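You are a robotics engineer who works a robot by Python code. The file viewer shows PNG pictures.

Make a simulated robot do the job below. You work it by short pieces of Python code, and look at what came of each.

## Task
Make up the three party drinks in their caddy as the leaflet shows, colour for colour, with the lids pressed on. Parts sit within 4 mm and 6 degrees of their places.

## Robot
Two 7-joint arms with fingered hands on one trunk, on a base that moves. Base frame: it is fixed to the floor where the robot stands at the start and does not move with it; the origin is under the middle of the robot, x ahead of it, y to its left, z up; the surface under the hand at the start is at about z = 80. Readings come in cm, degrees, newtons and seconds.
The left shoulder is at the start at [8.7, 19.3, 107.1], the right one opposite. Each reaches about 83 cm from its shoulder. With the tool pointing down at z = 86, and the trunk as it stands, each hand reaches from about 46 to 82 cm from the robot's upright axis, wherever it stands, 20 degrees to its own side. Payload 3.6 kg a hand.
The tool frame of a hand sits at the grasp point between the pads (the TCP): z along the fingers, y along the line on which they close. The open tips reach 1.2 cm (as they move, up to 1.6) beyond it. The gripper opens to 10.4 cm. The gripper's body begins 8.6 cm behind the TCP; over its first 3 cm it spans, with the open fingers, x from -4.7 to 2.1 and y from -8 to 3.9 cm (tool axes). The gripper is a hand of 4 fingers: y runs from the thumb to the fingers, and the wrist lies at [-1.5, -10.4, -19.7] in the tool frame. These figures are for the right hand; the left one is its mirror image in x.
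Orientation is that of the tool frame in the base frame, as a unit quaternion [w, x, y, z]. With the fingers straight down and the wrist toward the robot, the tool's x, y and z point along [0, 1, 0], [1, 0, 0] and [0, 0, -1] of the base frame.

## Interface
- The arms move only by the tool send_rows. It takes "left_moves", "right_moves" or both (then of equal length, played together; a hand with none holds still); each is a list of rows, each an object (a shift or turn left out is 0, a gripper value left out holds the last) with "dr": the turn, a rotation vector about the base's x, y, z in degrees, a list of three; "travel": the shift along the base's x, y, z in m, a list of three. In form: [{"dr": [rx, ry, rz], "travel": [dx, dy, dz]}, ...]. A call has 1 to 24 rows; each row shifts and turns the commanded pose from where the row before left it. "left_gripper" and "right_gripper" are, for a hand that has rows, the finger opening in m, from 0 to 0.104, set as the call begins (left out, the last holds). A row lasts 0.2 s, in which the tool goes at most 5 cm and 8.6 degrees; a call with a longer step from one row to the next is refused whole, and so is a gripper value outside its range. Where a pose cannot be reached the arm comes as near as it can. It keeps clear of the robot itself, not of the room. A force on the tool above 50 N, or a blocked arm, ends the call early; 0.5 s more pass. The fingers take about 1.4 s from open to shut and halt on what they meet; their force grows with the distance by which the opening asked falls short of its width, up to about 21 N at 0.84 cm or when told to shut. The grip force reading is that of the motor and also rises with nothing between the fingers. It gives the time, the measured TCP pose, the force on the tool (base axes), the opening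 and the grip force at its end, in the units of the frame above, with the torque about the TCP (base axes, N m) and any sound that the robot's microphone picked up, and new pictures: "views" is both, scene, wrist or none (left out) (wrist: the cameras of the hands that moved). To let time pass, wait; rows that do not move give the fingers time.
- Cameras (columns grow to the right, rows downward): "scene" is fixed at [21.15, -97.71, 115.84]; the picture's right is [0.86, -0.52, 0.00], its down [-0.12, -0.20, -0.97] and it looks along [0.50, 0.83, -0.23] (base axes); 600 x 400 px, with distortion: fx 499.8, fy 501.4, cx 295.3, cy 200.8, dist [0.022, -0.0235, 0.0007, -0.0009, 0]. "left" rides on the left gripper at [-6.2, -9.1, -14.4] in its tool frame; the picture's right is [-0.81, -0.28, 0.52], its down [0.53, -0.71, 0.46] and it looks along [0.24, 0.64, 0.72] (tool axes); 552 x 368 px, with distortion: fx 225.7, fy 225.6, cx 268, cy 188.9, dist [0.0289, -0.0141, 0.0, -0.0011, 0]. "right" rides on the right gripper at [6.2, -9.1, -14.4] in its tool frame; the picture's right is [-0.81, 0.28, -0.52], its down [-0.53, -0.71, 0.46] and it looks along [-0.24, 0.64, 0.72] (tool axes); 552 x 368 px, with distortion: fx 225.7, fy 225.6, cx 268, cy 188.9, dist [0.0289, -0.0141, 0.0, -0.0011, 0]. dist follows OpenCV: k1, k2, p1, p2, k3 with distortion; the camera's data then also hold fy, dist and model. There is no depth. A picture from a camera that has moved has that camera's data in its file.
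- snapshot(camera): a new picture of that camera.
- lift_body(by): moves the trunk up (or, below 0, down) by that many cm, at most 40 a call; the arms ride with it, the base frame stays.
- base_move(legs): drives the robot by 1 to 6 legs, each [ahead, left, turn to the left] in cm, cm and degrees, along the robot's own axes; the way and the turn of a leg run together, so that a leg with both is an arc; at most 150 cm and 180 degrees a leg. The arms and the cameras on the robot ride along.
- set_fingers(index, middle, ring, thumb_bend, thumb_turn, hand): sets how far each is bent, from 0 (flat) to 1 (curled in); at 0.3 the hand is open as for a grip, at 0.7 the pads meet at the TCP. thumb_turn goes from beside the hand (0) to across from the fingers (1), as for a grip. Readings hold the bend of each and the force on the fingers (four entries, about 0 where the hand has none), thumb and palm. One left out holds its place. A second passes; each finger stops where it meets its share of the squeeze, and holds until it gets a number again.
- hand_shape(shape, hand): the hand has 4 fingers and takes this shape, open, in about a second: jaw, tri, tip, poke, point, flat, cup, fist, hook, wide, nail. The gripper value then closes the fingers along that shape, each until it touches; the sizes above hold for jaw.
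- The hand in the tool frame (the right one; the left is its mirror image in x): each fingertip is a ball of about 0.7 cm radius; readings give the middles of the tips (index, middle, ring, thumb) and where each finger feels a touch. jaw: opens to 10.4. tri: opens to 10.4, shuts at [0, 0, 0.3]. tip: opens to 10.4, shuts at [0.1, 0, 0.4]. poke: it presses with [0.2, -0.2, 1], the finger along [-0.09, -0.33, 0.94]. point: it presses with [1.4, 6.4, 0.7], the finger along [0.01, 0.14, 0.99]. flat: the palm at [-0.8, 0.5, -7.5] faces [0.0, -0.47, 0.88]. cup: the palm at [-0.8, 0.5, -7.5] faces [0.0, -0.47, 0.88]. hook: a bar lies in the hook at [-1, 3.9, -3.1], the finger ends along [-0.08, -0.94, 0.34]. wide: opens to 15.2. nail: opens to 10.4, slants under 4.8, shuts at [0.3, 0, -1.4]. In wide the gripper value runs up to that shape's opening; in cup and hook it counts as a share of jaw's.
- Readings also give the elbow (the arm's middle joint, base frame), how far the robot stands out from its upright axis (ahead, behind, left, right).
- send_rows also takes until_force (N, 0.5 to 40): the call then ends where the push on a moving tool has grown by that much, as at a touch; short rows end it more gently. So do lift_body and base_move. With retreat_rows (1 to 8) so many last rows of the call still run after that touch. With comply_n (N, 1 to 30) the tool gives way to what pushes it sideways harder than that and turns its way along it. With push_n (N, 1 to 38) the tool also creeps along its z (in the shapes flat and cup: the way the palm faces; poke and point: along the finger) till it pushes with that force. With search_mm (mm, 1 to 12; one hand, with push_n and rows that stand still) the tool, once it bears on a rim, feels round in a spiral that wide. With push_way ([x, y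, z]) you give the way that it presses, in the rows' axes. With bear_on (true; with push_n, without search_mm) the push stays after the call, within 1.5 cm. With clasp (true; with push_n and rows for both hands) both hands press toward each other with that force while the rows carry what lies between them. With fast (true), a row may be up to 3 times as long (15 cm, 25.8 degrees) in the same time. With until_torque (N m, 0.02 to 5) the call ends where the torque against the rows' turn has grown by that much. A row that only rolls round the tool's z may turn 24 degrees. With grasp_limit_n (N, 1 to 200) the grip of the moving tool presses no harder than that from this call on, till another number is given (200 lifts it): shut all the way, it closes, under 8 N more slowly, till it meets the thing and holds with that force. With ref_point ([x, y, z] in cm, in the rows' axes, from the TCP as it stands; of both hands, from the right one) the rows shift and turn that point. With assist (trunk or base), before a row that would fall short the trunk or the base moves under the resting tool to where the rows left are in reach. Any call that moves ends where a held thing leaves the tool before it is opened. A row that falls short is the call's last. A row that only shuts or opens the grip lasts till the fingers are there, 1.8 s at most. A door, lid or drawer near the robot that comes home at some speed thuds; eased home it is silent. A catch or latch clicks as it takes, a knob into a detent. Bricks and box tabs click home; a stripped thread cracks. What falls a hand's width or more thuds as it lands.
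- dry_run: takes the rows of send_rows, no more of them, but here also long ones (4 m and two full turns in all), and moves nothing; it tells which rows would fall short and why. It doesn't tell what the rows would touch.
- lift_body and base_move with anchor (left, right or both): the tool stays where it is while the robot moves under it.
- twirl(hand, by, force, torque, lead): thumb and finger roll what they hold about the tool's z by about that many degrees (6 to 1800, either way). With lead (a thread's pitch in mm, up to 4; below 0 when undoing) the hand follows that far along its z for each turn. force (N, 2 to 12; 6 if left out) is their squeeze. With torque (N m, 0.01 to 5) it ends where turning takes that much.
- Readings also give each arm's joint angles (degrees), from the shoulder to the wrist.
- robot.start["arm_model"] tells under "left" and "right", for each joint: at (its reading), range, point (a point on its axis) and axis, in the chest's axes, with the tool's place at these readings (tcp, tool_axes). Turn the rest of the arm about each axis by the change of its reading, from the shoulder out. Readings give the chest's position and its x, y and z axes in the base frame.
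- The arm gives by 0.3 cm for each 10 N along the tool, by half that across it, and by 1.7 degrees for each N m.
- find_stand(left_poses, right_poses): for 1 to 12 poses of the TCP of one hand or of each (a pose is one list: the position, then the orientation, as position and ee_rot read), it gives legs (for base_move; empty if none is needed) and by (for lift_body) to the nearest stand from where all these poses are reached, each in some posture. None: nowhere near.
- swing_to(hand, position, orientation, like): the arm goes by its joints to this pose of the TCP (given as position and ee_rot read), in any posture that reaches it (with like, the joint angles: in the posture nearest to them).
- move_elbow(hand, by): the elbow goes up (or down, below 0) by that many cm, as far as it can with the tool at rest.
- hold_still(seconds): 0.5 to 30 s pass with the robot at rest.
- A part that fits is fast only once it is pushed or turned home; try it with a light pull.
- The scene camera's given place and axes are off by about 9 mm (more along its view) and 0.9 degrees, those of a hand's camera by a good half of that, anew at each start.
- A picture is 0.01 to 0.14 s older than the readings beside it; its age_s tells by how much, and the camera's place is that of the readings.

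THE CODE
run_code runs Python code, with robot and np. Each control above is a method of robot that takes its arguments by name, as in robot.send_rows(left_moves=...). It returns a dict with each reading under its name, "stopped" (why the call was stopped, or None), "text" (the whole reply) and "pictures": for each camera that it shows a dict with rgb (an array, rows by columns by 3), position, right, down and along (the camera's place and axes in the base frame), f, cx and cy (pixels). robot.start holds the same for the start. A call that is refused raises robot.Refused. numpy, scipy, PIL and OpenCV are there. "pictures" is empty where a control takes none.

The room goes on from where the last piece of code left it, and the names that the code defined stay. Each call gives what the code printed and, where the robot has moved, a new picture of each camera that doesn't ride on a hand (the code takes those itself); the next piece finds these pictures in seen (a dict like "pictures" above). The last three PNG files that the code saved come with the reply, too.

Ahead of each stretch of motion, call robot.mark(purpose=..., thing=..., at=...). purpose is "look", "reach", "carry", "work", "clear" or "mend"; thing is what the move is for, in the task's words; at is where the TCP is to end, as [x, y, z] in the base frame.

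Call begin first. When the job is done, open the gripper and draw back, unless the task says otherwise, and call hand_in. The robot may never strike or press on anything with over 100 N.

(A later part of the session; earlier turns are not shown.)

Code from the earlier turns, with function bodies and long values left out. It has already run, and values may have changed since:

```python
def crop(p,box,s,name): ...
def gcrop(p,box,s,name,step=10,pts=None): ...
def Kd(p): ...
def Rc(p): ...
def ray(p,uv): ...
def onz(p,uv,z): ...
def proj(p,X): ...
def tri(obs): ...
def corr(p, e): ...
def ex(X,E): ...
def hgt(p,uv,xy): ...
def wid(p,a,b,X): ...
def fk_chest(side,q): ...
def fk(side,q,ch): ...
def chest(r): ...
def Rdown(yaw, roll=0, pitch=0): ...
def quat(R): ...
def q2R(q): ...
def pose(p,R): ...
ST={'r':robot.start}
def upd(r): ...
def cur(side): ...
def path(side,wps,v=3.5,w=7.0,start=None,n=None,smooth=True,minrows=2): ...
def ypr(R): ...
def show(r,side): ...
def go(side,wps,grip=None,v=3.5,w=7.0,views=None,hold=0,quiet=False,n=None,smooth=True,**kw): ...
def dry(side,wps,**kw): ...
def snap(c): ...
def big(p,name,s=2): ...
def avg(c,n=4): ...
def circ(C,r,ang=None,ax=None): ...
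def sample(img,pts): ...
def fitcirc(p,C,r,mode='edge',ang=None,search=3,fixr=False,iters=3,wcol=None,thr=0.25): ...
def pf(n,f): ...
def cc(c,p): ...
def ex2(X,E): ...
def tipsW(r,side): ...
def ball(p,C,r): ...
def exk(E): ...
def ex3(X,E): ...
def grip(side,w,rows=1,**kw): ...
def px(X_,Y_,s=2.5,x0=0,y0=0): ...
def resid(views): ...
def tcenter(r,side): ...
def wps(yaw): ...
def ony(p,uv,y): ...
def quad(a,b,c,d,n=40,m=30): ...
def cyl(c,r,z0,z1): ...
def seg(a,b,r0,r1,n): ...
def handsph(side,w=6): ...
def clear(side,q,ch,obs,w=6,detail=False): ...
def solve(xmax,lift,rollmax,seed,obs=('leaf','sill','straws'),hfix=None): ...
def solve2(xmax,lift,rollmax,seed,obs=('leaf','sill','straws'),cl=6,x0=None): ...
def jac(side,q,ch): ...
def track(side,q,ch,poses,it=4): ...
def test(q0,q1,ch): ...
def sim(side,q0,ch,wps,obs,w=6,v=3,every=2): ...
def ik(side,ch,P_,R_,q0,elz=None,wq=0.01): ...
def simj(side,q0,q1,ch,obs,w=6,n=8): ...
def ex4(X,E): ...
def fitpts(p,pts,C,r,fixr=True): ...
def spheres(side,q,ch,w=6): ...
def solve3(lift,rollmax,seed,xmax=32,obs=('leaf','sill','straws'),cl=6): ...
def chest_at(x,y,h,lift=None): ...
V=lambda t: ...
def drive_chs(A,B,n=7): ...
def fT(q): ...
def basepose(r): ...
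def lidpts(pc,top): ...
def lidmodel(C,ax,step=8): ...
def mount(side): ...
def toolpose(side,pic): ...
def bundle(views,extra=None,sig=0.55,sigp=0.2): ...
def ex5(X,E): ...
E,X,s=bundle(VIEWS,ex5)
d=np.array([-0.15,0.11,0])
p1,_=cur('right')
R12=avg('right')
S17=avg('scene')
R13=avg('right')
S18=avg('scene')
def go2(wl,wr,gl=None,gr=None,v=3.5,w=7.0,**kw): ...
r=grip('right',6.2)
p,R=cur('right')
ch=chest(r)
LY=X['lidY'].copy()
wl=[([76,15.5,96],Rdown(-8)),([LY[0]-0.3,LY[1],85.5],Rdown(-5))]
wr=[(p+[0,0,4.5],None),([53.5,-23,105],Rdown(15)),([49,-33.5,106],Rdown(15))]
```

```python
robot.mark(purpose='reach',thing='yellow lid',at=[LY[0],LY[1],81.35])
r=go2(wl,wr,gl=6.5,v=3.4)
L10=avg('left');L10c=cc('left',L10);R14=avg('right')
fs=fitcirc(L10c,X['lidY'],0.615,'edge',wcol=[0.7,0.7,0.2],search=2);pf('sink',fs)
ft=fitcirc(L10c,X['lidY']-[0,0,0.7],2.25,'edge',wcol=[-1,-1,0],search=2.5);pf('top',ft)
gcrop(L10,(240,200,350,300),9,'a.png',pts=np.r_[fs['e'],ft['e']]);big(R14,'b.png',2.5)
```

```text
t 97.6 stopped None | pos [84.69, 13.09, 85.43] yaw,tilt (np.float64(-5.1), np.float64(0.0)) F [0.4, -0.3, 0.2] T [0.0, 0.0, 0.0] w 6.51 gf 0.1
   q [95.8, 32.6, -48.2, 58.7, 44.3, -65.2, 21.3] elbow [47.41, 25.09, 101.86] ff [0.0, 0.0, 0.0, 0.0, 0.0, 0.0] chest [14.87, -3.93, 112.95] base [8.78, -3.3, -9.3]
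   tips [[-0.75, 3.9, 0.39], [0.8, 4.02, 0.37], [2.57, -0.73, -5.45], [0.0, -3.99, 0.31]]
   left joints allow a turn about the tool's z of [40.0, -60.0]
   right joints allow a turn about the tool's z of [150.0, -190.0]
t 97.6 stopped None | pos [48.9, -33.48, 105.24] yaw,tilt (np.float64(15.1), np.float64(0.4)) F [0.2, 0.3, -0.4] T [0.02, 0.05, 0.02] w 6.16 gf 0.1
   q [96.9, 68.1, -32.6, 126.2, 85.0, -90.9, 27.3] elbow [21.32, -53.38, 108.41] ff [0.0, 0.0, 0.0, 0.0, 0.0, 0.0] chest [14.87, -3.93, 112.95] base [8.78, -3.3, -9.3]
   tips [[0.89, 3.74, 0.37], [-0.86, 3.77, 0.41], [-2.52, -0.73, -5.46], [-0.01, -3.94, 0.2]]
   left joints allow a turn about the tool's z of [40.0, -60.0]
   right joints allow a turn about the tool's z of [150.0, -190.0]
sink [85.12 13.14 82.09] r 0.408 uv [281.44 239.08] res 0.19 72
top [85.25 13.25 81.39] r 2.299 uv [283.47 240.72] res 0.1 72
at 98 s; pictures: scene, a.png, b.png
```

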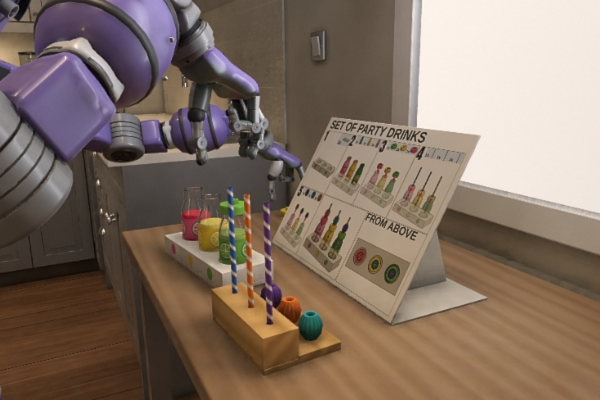

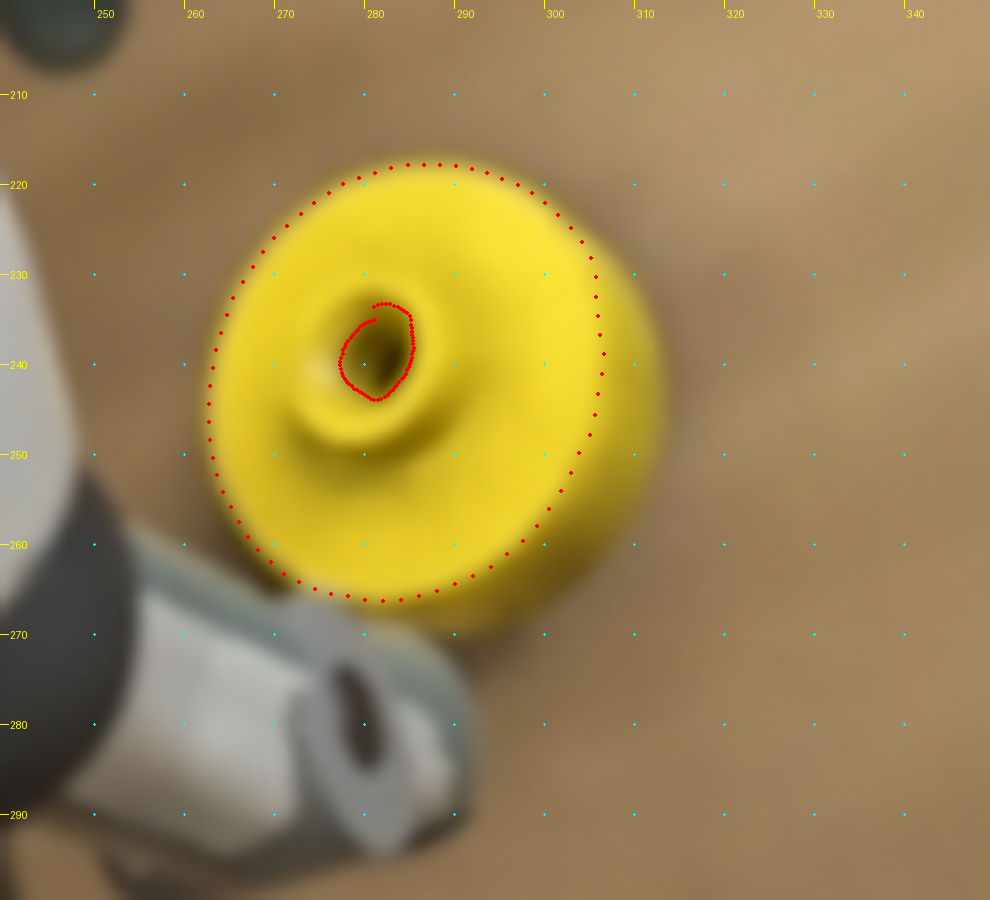

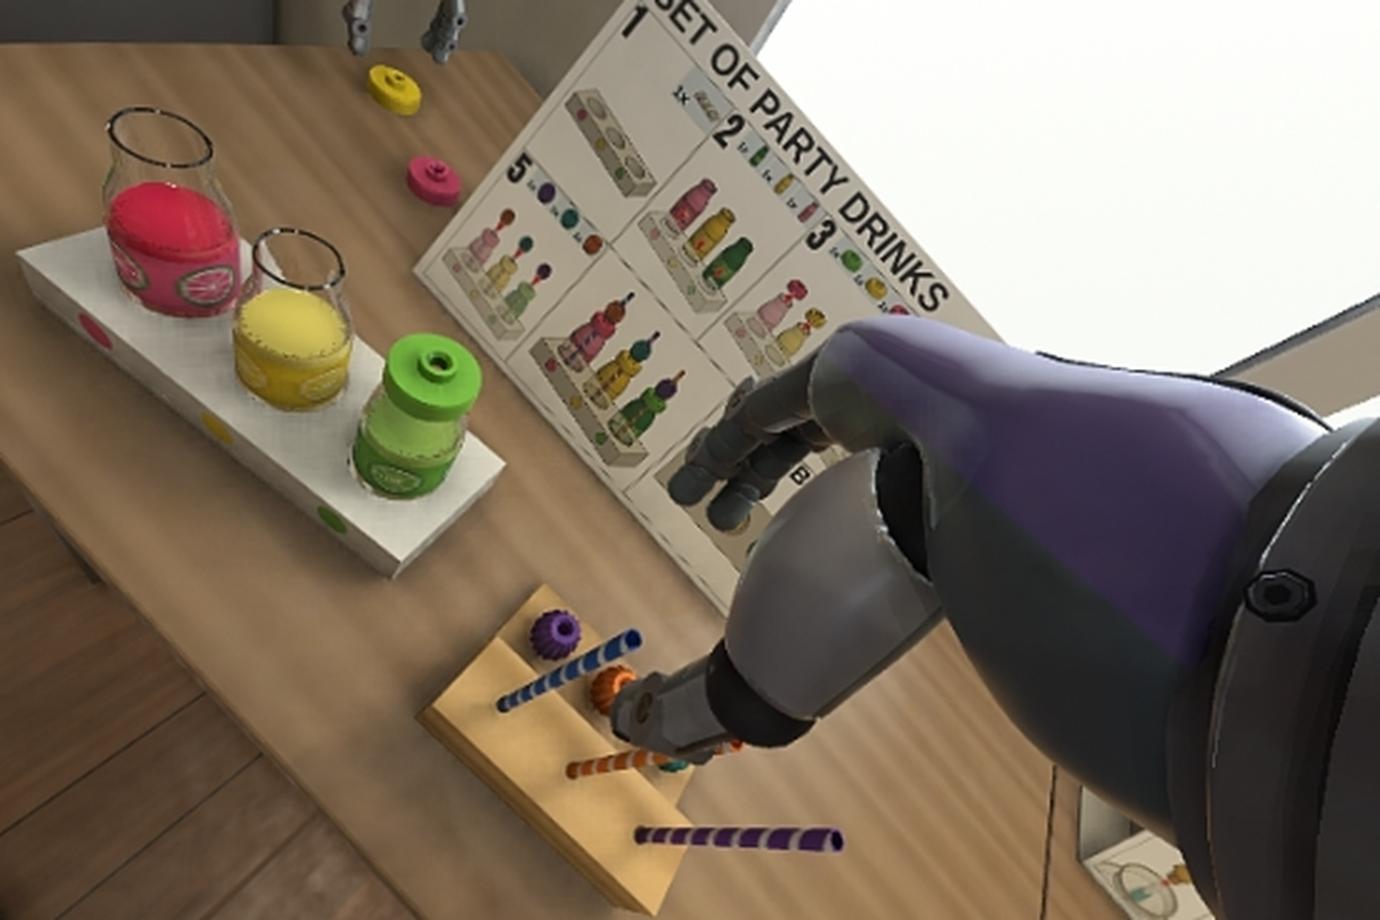

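```python
p,R=cur('left');g=np.r_[np.array([85.15,13.17])-(R@np.array([0.05,-0.25,0]))[:2],81.38]
r=go('left',[(g+[0,0,1.5],None),(g,None)],v=0.9,until_force=3)
L11=avg('left');L11c=cc('left',L11);p,R=cur('left')
ft=fitcirc(L11c,[85.15,13.17,81.45],2.3,'edge',wcol=[-1,-1,0],search=3,ang=np.arange(-120,60,4),fixr=True);pf('top',ft);d=R.T@(ft['C']-p);print('in tool',d)
gcrop(L11,(220,170,330,290),8,'a.png',pts=ft['e'])
if abs(d[0])<0.3 and abs(d[1])<0.6:
    r=grip('left',0,grasp_limit_n=18);print(tcenter(r,'left'))
    L12=avg('left');L12c=cc('left',L12)
    ft=fitcirc(L12c,ft['C'],2.3,'edge',wcol=[-1,-1,0],search=3,ang=np.arange(-120,60,4),fixr=True);pf('top',ft);print('in tool',R.T@(ft['C']-p))
    gcrop(L12,(220,170,330,290),8,'b.png',pts=ft['e'])
```

```text
t 99.7 stopped None | pos [85.43, 13.01, 81.46] yaw,tilt (np.float64(-5.1), np.float64(0.2)) F [0.4, 0.6, -0.3] T [-0.01, -0.04, -0.02] w 6.51 gf 0.0
   q [93.7, 29.8, -48.3, 52.2, 43.3, -59.2, 19.3] elbow [47.18, 24.07, 100.35] ff [0.0, 0.1, 0.0, 0.0, 0.1, 0.0] chest [14.88, -3.95, 112.95] base [8.79, -3.31, -9.4]
   tips [[-0.75, 3.9, 0.39], [0.8, 4.02, 0.37], [2.57, -0.73, -5.45], [0.0, -3.99, 0.31]]
   left joints allow a turn about the tool's z of [30.0, -60.0]
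top [85.2  13.19 81.45] r 2.3 uv [262.31 233.73] res 0.11 38
in tool [ 0.16 -0.24  0.01]
t 101.2 stopped None | pos [85.43, 13.03, 81.49] yaw,tilt (np.float64(-4.9), np.float64(0.2)) F [1.2, 0.2, -0.5] T [0.01, -0.04, 0.01] w 3.96 gf 17.7
   q [93.7, 29.9, -48.3, 52.3, 43.3, -59.2, 19.3] elbow [47.18, 24.07, 100.35] ff [3.1, 3.3, 0.0, 0.1, 6.3, 0.1] chest [14.88, -3.95, 112.95] base [8.79, -3.31, -9.4]
   tips [[-0.96, 2.4, 0.41], [0.77, 2.39, 0.41], [2.49, -0.66, -5.61], [-0.01, -3.14, 0.32]]
   left_mean force [0.13, 0.02, -0.06]
   left_touch [[-0.79, 1.91, 0.4], [0.7, 1.91, 0.49], None, [-0.15, -2.53, 0.26]]
   right_mean force [-0.04, 0.16, -0.17]
   left joints allow a turn about the tool's z of [30.0, -60.0]
(array([-0.05, -0.25]), np.float64(2.2836764092426316))
top [85.21 13.17 81.45] r 2.3 uv [262.83 233.55] res 0.2 33
in tool [ 0.14 -0.23  0.01]
at 101 s; pictures: scene, a.png, b.png
```

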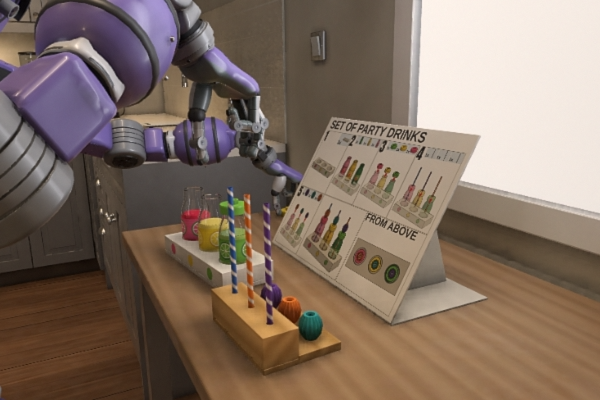

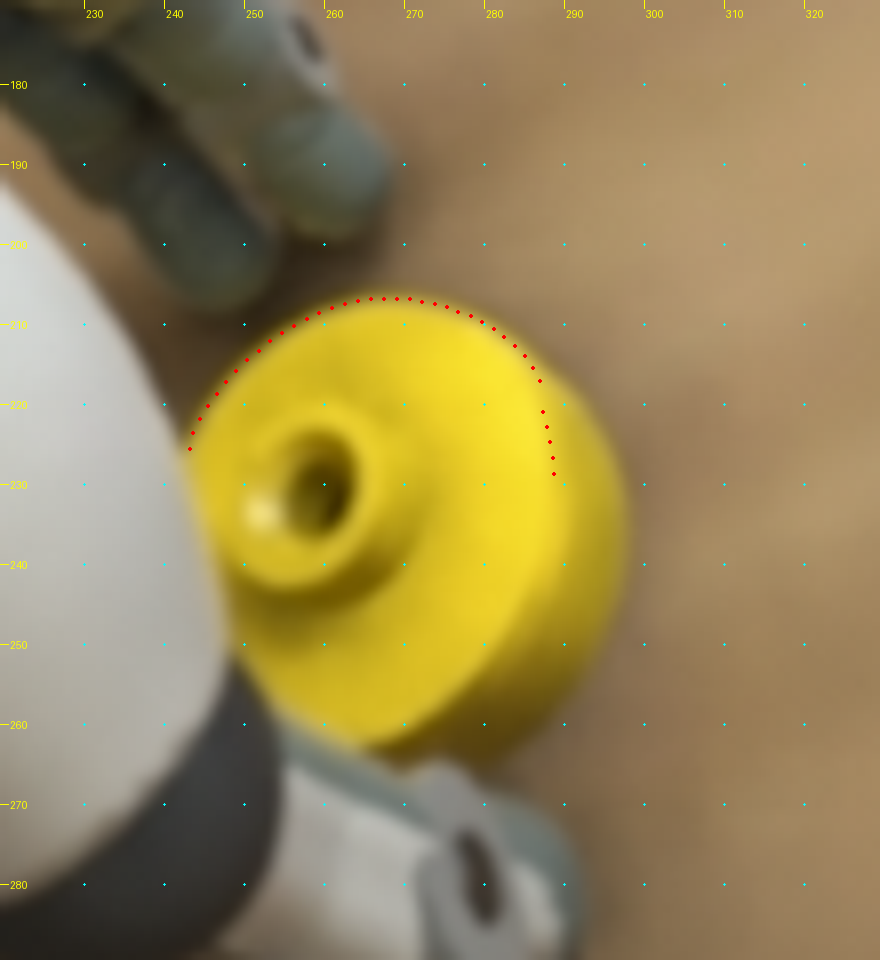

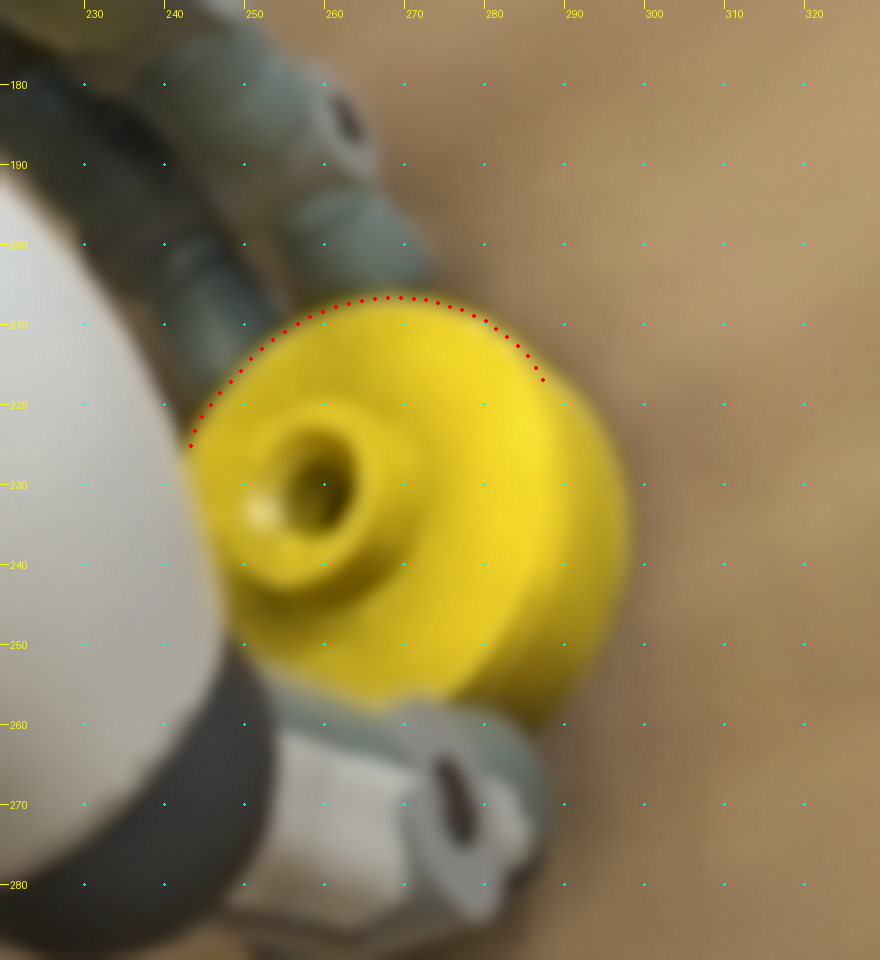

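```python
CY=np.array([0.05,-0.25,0]);RY=Rdown(-28)
tg=np.r_[X['mY'][:2]-(RY@CY)[:2],97.3]
p,R=cur('left')
wl=[(p+[-0.5,0,4],None),([74,7,95.5],Rdown(-14)),([61,-5,100],Rdown(-24)),(tg+[0.5,0.5,1.8],RY),(tg,RY)]
q=sim('left',ST['r']['left_joint angles'],chest(ST['r']),wl,('leaf','caddyb','straws'),every=3,w=4.6)
robot.mark(purpose='carry',thing='yellow lid',at=[tg[0],tg[1],93.9])
r=go('left',wl,v=3.5)
L13=avg('left');R15=avg('right');S19=avg('scene');L13c,R15c,Sc=cc('left',L13),cc('right',R15),cc('scene',S19)
p,R=cur('left');C=p+R@CY
fL=fitcirc(L13c,X['mY'],1.82,'dark',search=3,fixr=True,ang=np.arange(150,300,4));pf('rim L',fL)
fR=fitcirc(R15c,X['mY'],1.82,'dark',search=3);pf('rim R',fR)
gcrop(L13,(230,190,330,290),9,'a.png',pts=np.r_[fL['e'],proj(L13c,lidmodel(C,[0,0,1]))])
gcrop(R15,(85,55,165,135),12,'b.png',pts=np.r_[fR['e'],proj(R15c,lidmodel(C,[0,0,1]))])
gcrop(S19,(180,160,245,215),16,'c.png',pts=np.r_[proj(Sc,circ(X['mY'],1.83)),proj(Sc,lidmodel(C,[0,0,1]))])
```

```text
0 [85. 13. 81.] err 0.0 [ 94.  30. -48.  52.  43. -59.  19.] el [ 47.  24. 100.] {'leaf': (11.2, 35), 'caddyb': (16.5, 47), 'straws': (47.0, 35), 'table': (1.5, 0)}
3 [84. 12. 88.] err 0.0 [ 96.  35. -47.  65.  45. -70.  22.] el [ 47.  26. 102.] {'leaf': (12.9, 35), 'caddyb': (18.2, 47), 'straws': (45.7, 35), 'table': (8.2, 0)}
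6 [77.  9. 94.] err 0.0 [ 96.  40. -46.  88.  48. -83.  30.] el [ 46.  29. 103.] {'leaf': (12.0, 3), 'caddyb': (15.1, 35), 'straws': (40.4, 35), 'table': (14.0, 0)}
9 [70.  4. 97.] err 0.0 [ 96.  40. -45. 104.  51. -92.  37.] el [ 46.  29. 103.] {'leaf': (9.2, 0), 'caddyb': (11.8, 22), 'straws': (35.3, 35), 'table': (16.7, 22)}
12 [ 64.  -2. 100.] err 0.0 [  99.   34.  -47.  114.   52. -101.   46.] el [ 48.  26. 104.] {'leaf': (12.1, 8), 'caddyb': (5.2, 21), 'straws': (29.8, 35), 'table': (17.1, 22)}
15 [ 57.  -9. 100.] err 0.0 [ 101.   25.  -52.  122.   51. -108.   56.] el [ 49.  21. 103.] {'leaf': (17.3, 8), 'caddyb': (3.2, 21), 'straws': (24.0, 2), 'table': (16.8, 22)}
17 [ 55. -11.  97.] err 0.0 [  98.   23.  -55.  124.   47. -107.   58.] el [ 49.  20. 102.] {'leaf': (17.6, 8), 'caddyb': (0.9, 21), 'straws': (21.4, 3), 'table': (15.4, 22)}
t 104.7 stopped None | pos [55.08, -10.9, 97.22] yaw,tilt (np.float64(-28.0), np.float64(0.2)) F [0.1, 0.9, 0.5] T [-0.01, 0.02, -0.04] w 3.77 gf 13.2
   q [103.8, 26.1, -61.2, 123.6, 51.3, -101.5, 62.4] elbow [49.63, 21.28, 104.69] ff [6.1, 6.2, 0.0, 0.1, 12.4, 0.1] chest [14.73, -3.84, 113.11] base [8.79, -3.3, -9.4]
   tips [[-0.96, 2.4, 0.41], [0.89, 2.38, 0.36], [2.51, -0.38, -6.58], [-0.01, -3.01, 0.28]]
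   left_touch [[-0.72, 2.0, 0.34], [0.71, 2.06, 0.3], None, [-0.03, -2.59, 0.32]]
   left joints allow a turn about the tool's z of [220.0, -140.0]
rim L [ 55.01 -10.94  93.85] r 1.82 uv [283.3  245.85] res 0.01 27
rim R [ 54.78 -10.93  93.85] r 1.793 uv [119.06 103.37] res 0.14 40
at 105 s; pictures: scene, a.png, b.png, c.png
```

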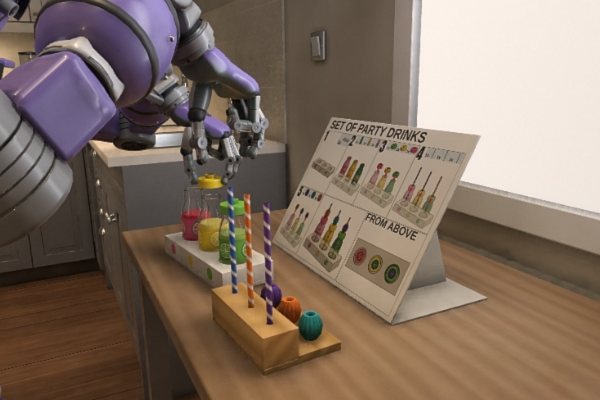

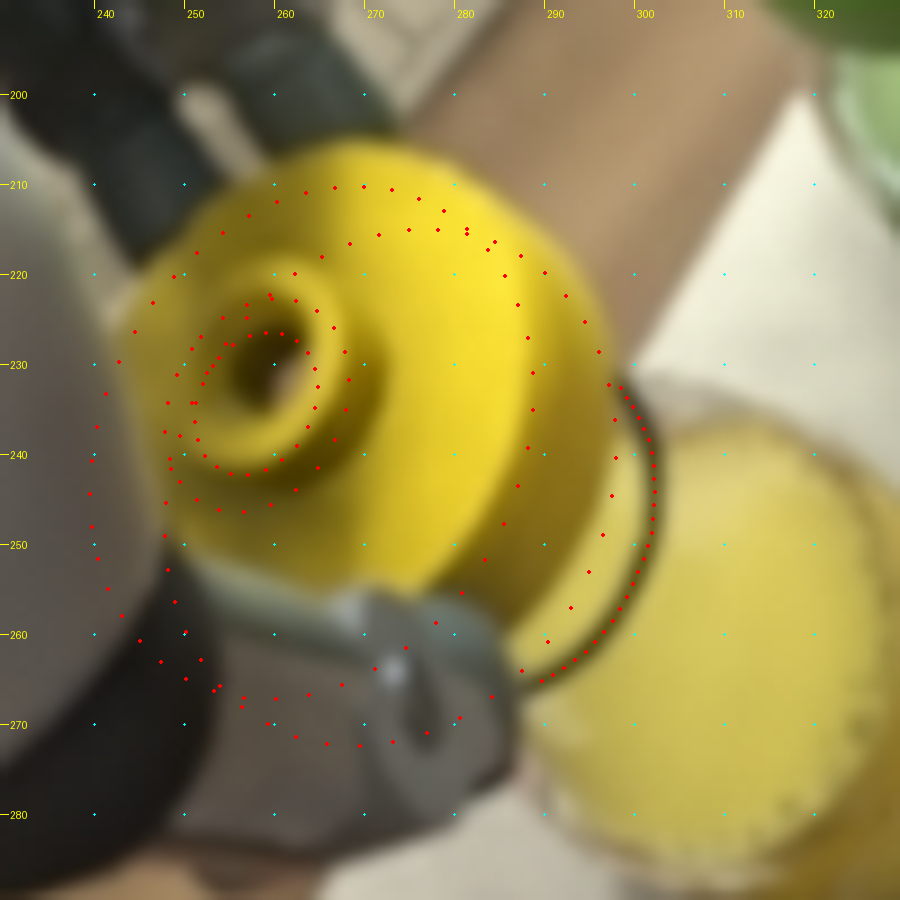

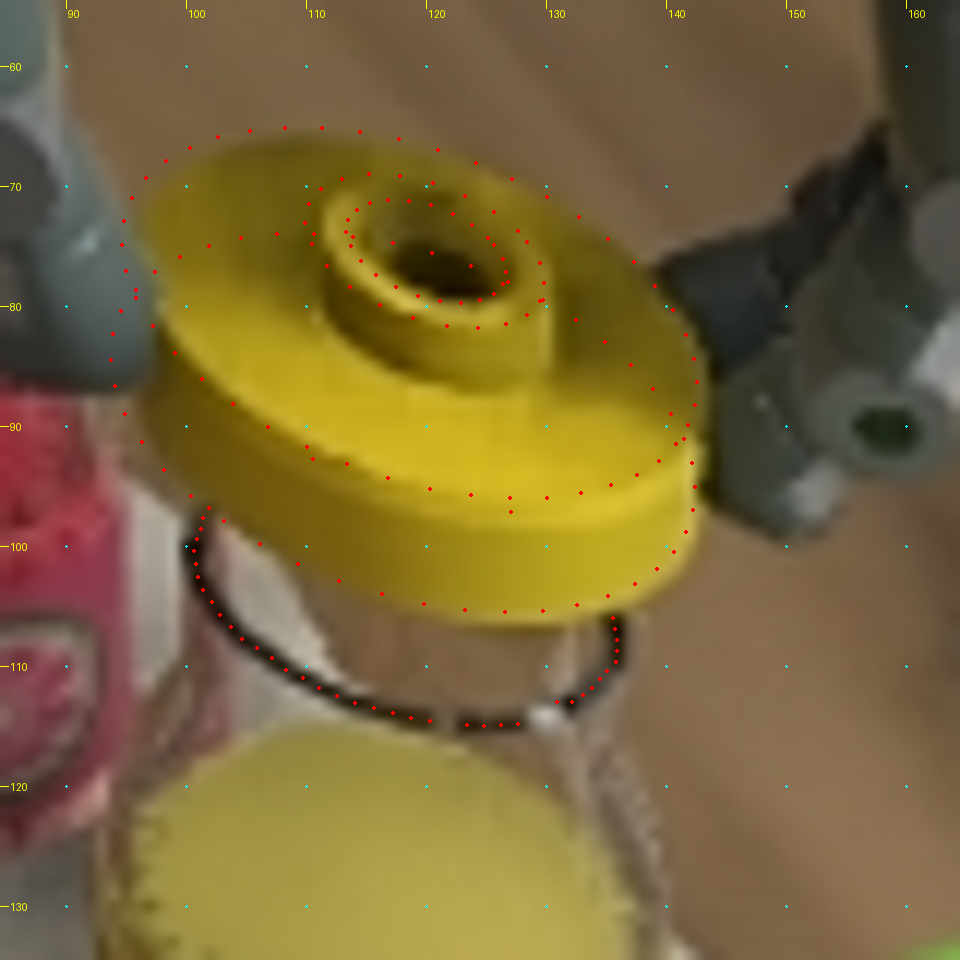

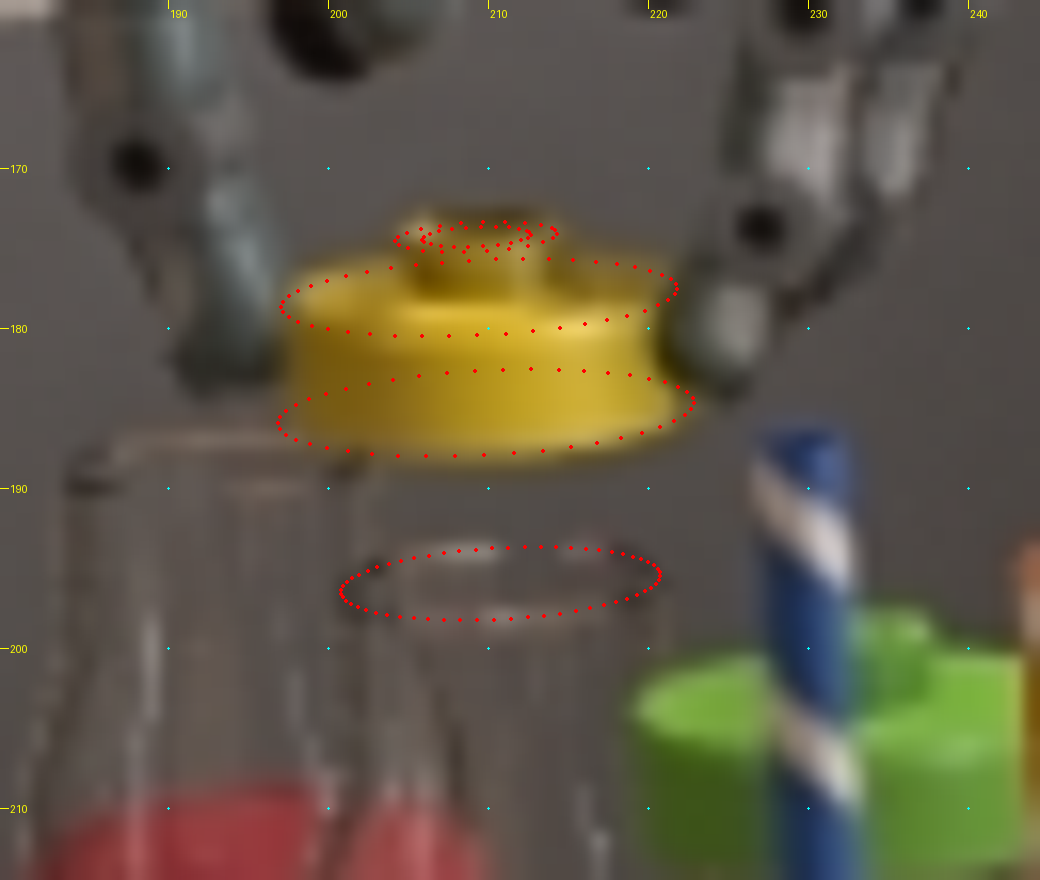

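```python
zt_=97.22
fl=fitcirc(L13c,onz(L13c,(263.2,232.5),zt_),2.3,'edge',wcol=[-1,-1,0],search=3,ang=np.arange(-130,20,4),fixr=True);pf('lid L',fl)
fr=fitcirc(R15c,onz(R15c,(120,81.5),zt_),2.25,'edge',search=2);pf('lid R',fr)
fb=fitcirc(R15c,fr['C']-[0,0,1.35],2.37,'edge',search=2,ang=np.arange(190,300,4),fixr=True);pf('lid bottom R',fb)
fs=fitcirc(R15c,fr['C']+[0,0,0.7],0.92,'edge',search=1.5);pf('boss R',fs)
print('L',fl['C']-fL['C'],'R',fr['C']-fR['C'],fb['C']-fR['C'],fs['C']-fR['C'])
gcrop(R15,(85,55,165,135),12,'b.png',pts=np.r_[fr['e'],fb['e'],fs['e']])
```

```text
lid L [ 55.15 -11.03  97.22] r 2.3 uv [262.89 232.21] res 0.14 34
lid R [ 54.95 -10.84  97.22] r 2.229 uv [121.06  80.98] res 0.1 63
lid bottom R [ 54.87 -10.89  95.87] r 2.37 uv [120.18  90.52] res 0.1 24
boss R [ 54.96 -10.81  97.92] r 0.889 uv [121.24  75.75] res 0.1 55
L [ 0.14 -0.09  3.37] R [0.16 0.09 3.37] [0.08 0.04 2.02] [0.18 0.12 4.07]
at 105 s; pictures: b.png
```

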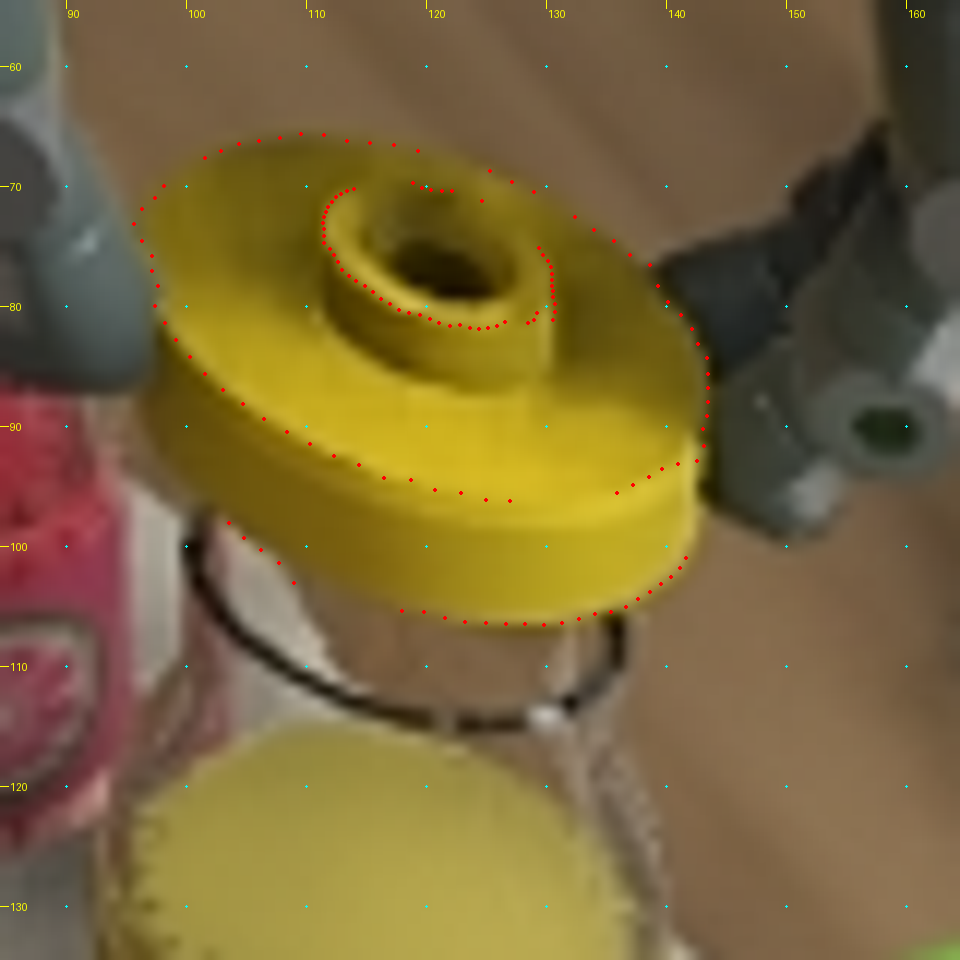

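```python
p,R=cur('left');d=np.array([-0.08,0.04,0])
r=go('left',[(p+d+[0,0,-1.2],None),(p+d+[0,0,-3.5],None)],v=0.5,until_force=3)
z=cur('left')[0][2];print(z)
if z<94.25:
    robot.mark(purpose='work',thing='yellow lid',at=[float(v) for v in cur('left')[0]-[0,0,0.1]])
    r=upd(robot.send_rows(left_moves=[{'travel':[0,0,0]}]*5,push_n=15,push_way=[0,0,-1]));show(r,'left')
R16=avg('right');gcrop(R16,(70,55,200,175),8,'b.png')
```

```text
t 106.7 stopped stopped in row 7 (left hand): the force on the tool changed by as much as was asked; the commanded pose now lies on the row's line, as far along as the tool got | pos [55.0, -10.81, 95.16] yaw,tilt (np.float64(-28.0), np.float64(0.2)) F [-0.4, 0.1, 0.6] T [0.0, 0.0, 0.0] w 3.78 gf 12.7
   q [102.3, 27.5, -63.6, 124.5, 49.2, -99.2, 63.2] elbow [48.92, 22.16, 103.72] ff [6.5, 5.9, 0.0, 0.0, 12.2, 0.0] chest [14.83, -4.0, 112.99] base [8.79, -3.31, -9.4]
   tips [[-0.96, 2.4, 0.41], [0.83, 2.42, 0.38], [2.51, -0.38, -6.58], [-0.01, -3.01, 0.28]]
   left_touch [[-0.86, 2.04, 0.36], [0.64, 1.97, 0.45], None, [-0.12, -2.55, 0.32]]
   left joints allow a turn about the tool's z of [220.0, -140.0]
   stopped in row 7 (left hand) the force on the tool changed by as much as was asked; the commanded pose now lies on the row's line, as far along as the tool got
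95.16
at 107 s; pictures: scene, b.png
```

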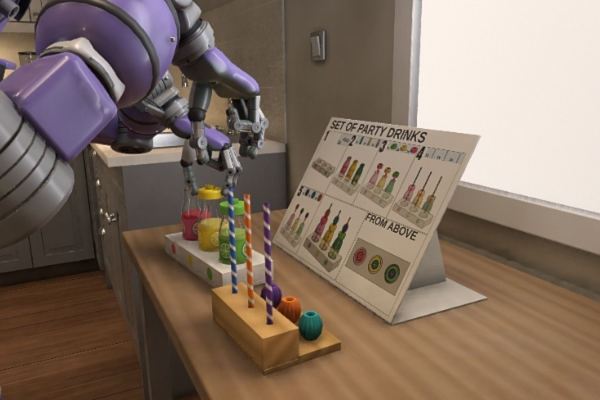

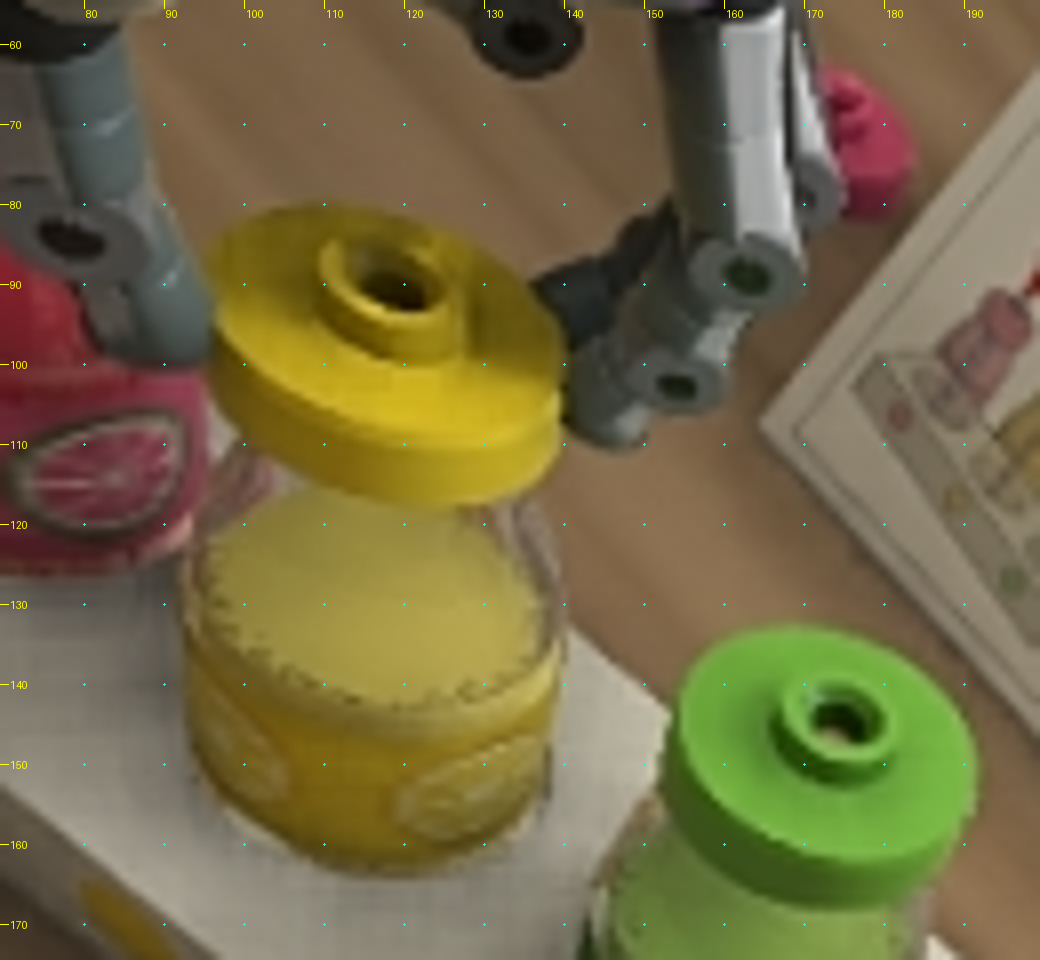

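```python
L14=avg('left');S20=avg('scene');L14c,R16c,Sc=cc('left',L14),cc('right',R16),cc('scene',S20)
R16c=dict(R15c);R16c['rgb']=R16['rgb']
# green lid as a fixed reference for any drift of the right camera
for nm,pc in [('R15',R15c),('R16',R16c)]:
    g_=fitcirc(pc,onz(pc,(173.5,147.5),93.95),2.25,'edge',search=2);pf('green '+nm,g_)
fr=fitcirc(R16c,onz(R16c,(118,94),95.2),2.25,'edge',search=2);pf('lid R',fr)
fb=fitcirc(R16c,fr['C']-[0,0,1.35],2.37,'edge',search=2,ang=np.arange(190,300,4),fixr=True);pf('lid bottom R',fb);print(fR['C'])
C=np.r_[fr['C'][:2],95.2]
gcrop(S20,(180,170,245,225),16,'a.png',pts=np.r_[proj(Sc,circ(X['mY'],1.83)),proj(Sc,lidmodel(np.r_[X['mY'][:2],95.2],[0,0,1]))])
gcrop(S20,(180,170,245,225),16,'b.png')
gcrop(L14,(230,190,350,300),8,'c.png')
```

```text
green R15 [ 55.72 -19.08  93.95] r 2.267 uv [173.86 147.23] res 0.1 72
green R16 [ 55.72 -19.07  93.95] r 2.267 uv [173.76 147.13] res 0.1 72
lid R [ 54.8 -10.8  95.2] r 2.211 uv [118.84  94.39] res 0.2 65
lid bottom R [ 54.76 -10.79  93.85] r 2.37 uv [118.02 102.57] res 0.1 25
[ 54.78 -10.93  93.85]
at 107 s; pictures: a.png, b.png, c.png
```

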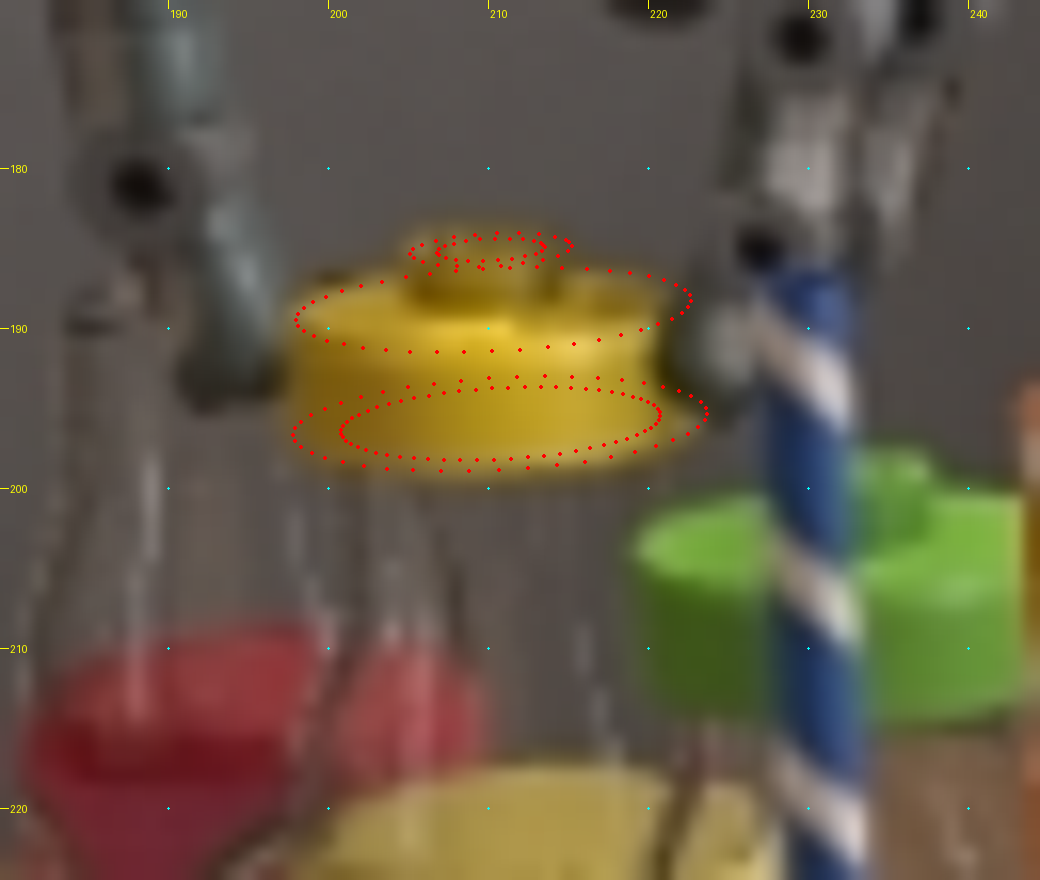

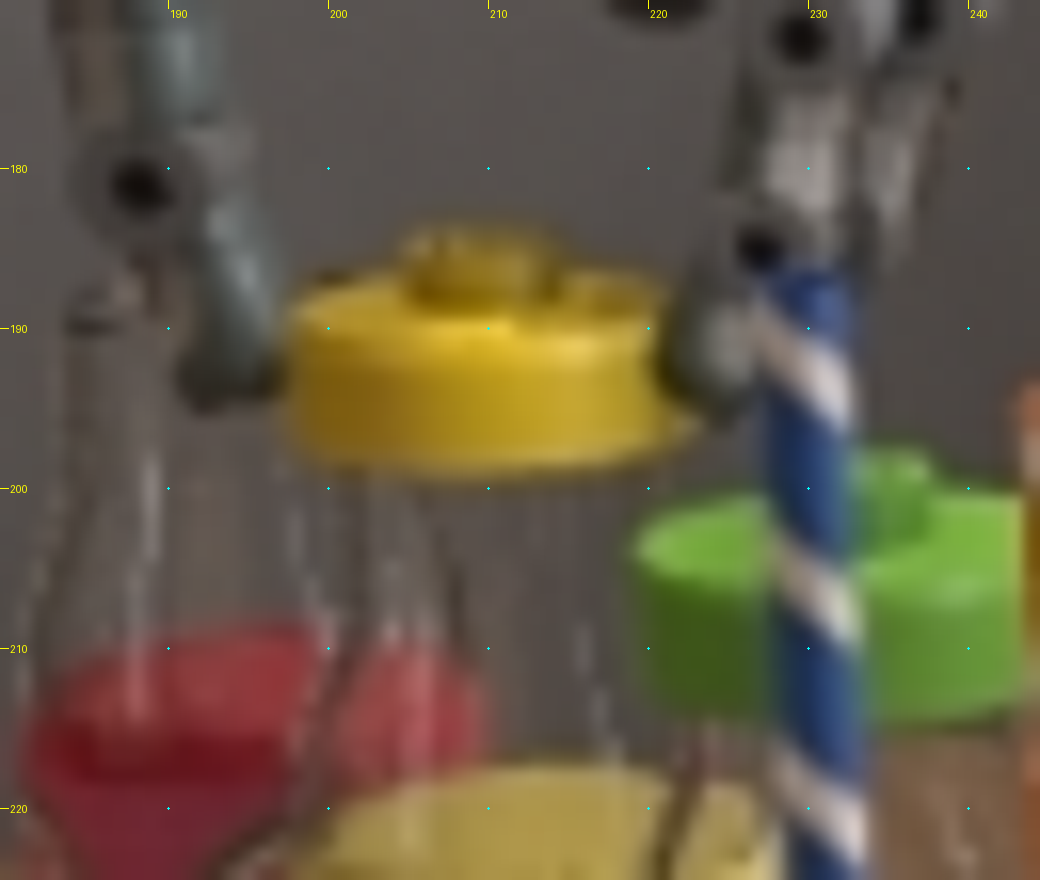

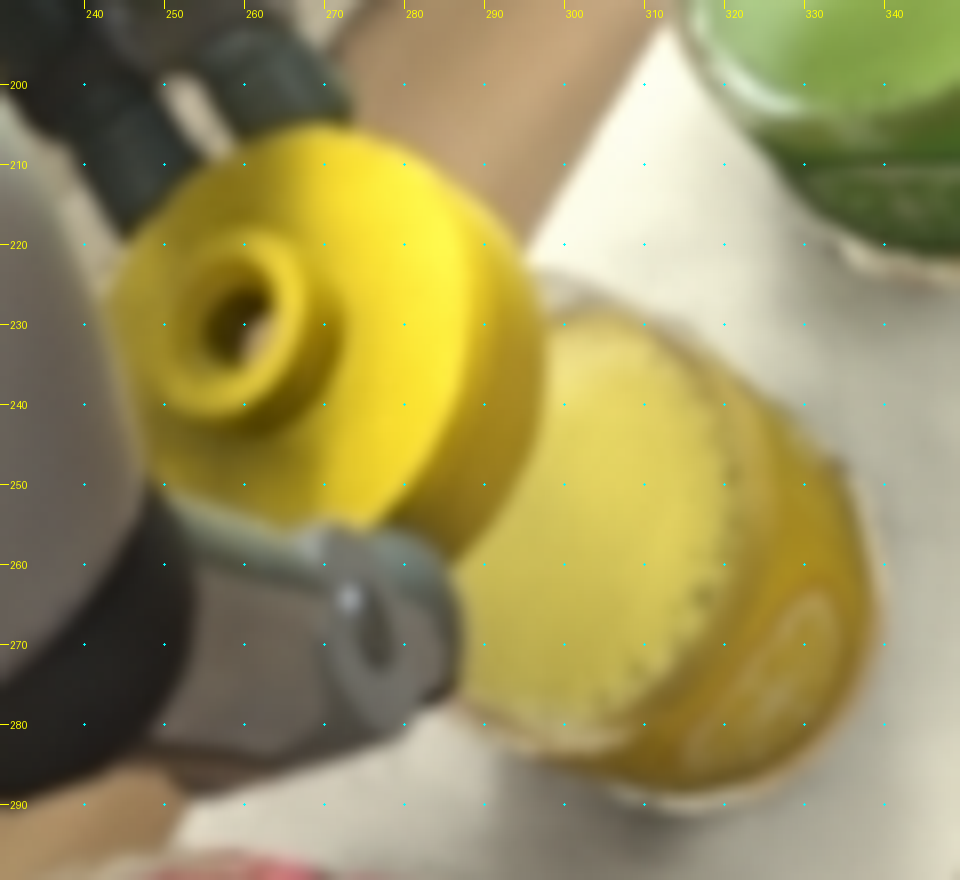

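```python
robot.mark(purpose='carry',thing='yellow lid',at=[55.05,-10.93,93.9])
p,R=cur('left');d=np.array([0.05,-0.12,0])
rows=[{'travel':list((d+[0,0,0.04])/100)},{'travel':[0,0,0]}]+[{'travel':[0,0,-0.0025]}]*6
r=upd(robot.send_rows(left_moves=rows,until_force=3));show(r,'left')
z=cur('left')[0][2];print(z)
if z<94.25:
    robot.mark(purpose='work',thing='yellow lid',at=[float(v) for v in cur('left')[0]-[0,0,0.1]])
    r=upd(robot.send_rows(left_moves=[{'travel':[0,0,0]}]*5,push_n=15,push_way=[0,0,-1]));show(r,'left')
R16=avg('right');gcrop(R16,(70,55,200,175),8,'b.png')
```

```text
t 109.0 stopped stopped in row 8 (left hand): the force on the tool changed by as much as was asked; the commanded pose now lies on the row's line, as far along as the tool got | pos [54.99, -11.07, 94.1] yaw,tilt (np.float64(-28.0), np.float64(0.2)) F [-0.3, -0.7, 0.7] T [0.02, 0.01, 0.01] w 3.81 gf 16.2
   q [100.9, 27.6, -64.6, 124.4, 47.4, -98.1, 63.1] elbow [48.83, 21.81, 102.59] ff [7.5, 8.4, 0.1, 0.0, 15.4, 0.0] chest [14.82, -4.0, 112.99] base [8.79, -3.31, -9.4]
   tips [[-0.88, 2.51, 0.31], [0.78, 2.41, 0.29], [2.51, -0.38, -6.58], [-0.01, -3.01, 0.28]]
   left_touch [[-0.81, 2.01, 0.41], [0.66, 1.82, 0.28], None, [-0.15, -2.44, 0.27]]
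   left joints allow a turn about the tool's z of [220.0, -110.0]
   stopped in row 8 (left hand) the force on the tool changed by as much as was asked; the commanded pose now lies on the row's line, as far along as the tool got
94.1
t 110.2 stopped None | pos [55.17, -11.01, 93.74] yaw,tilt (np.float64(-27.9), np.float64(0.5)) F [-0.6, 0.7, 16.9] T [0.02, 0.11, 0.0] w 3.9 gf 18.0
   q [100.4, 27.6, -64.7, 124.4, 46.6, -97.7, 63.0] elbow [48.8, 22.26, 102.72] ff [9.0, 8.5, 0.0, 0.0, 18.9, 0.0] chest [14.7, -3.92, 112.89] base [8.79, -3.31, -9.4]
   tips [[-0.8, 2.25, 0.33], [0.85, 2.24, 0.35], [2.51, -0.38, -6.58], [-0.01, -3.01, 0.28]]
   left_mean force [-0.47, 1.2, 11.05]
   left_touch [[-0.78, 1.84, 0.28], [0.87, 1.87, 0.31], None, [-0.07, -2.63, 0.23]]
   right_mean force [-0.03, 0.3, -0.04]
   left joints allow a turn about the tool's z of [220.0, -110.0]
   heard snap
at 110 s; pictures: scene, b.png
```

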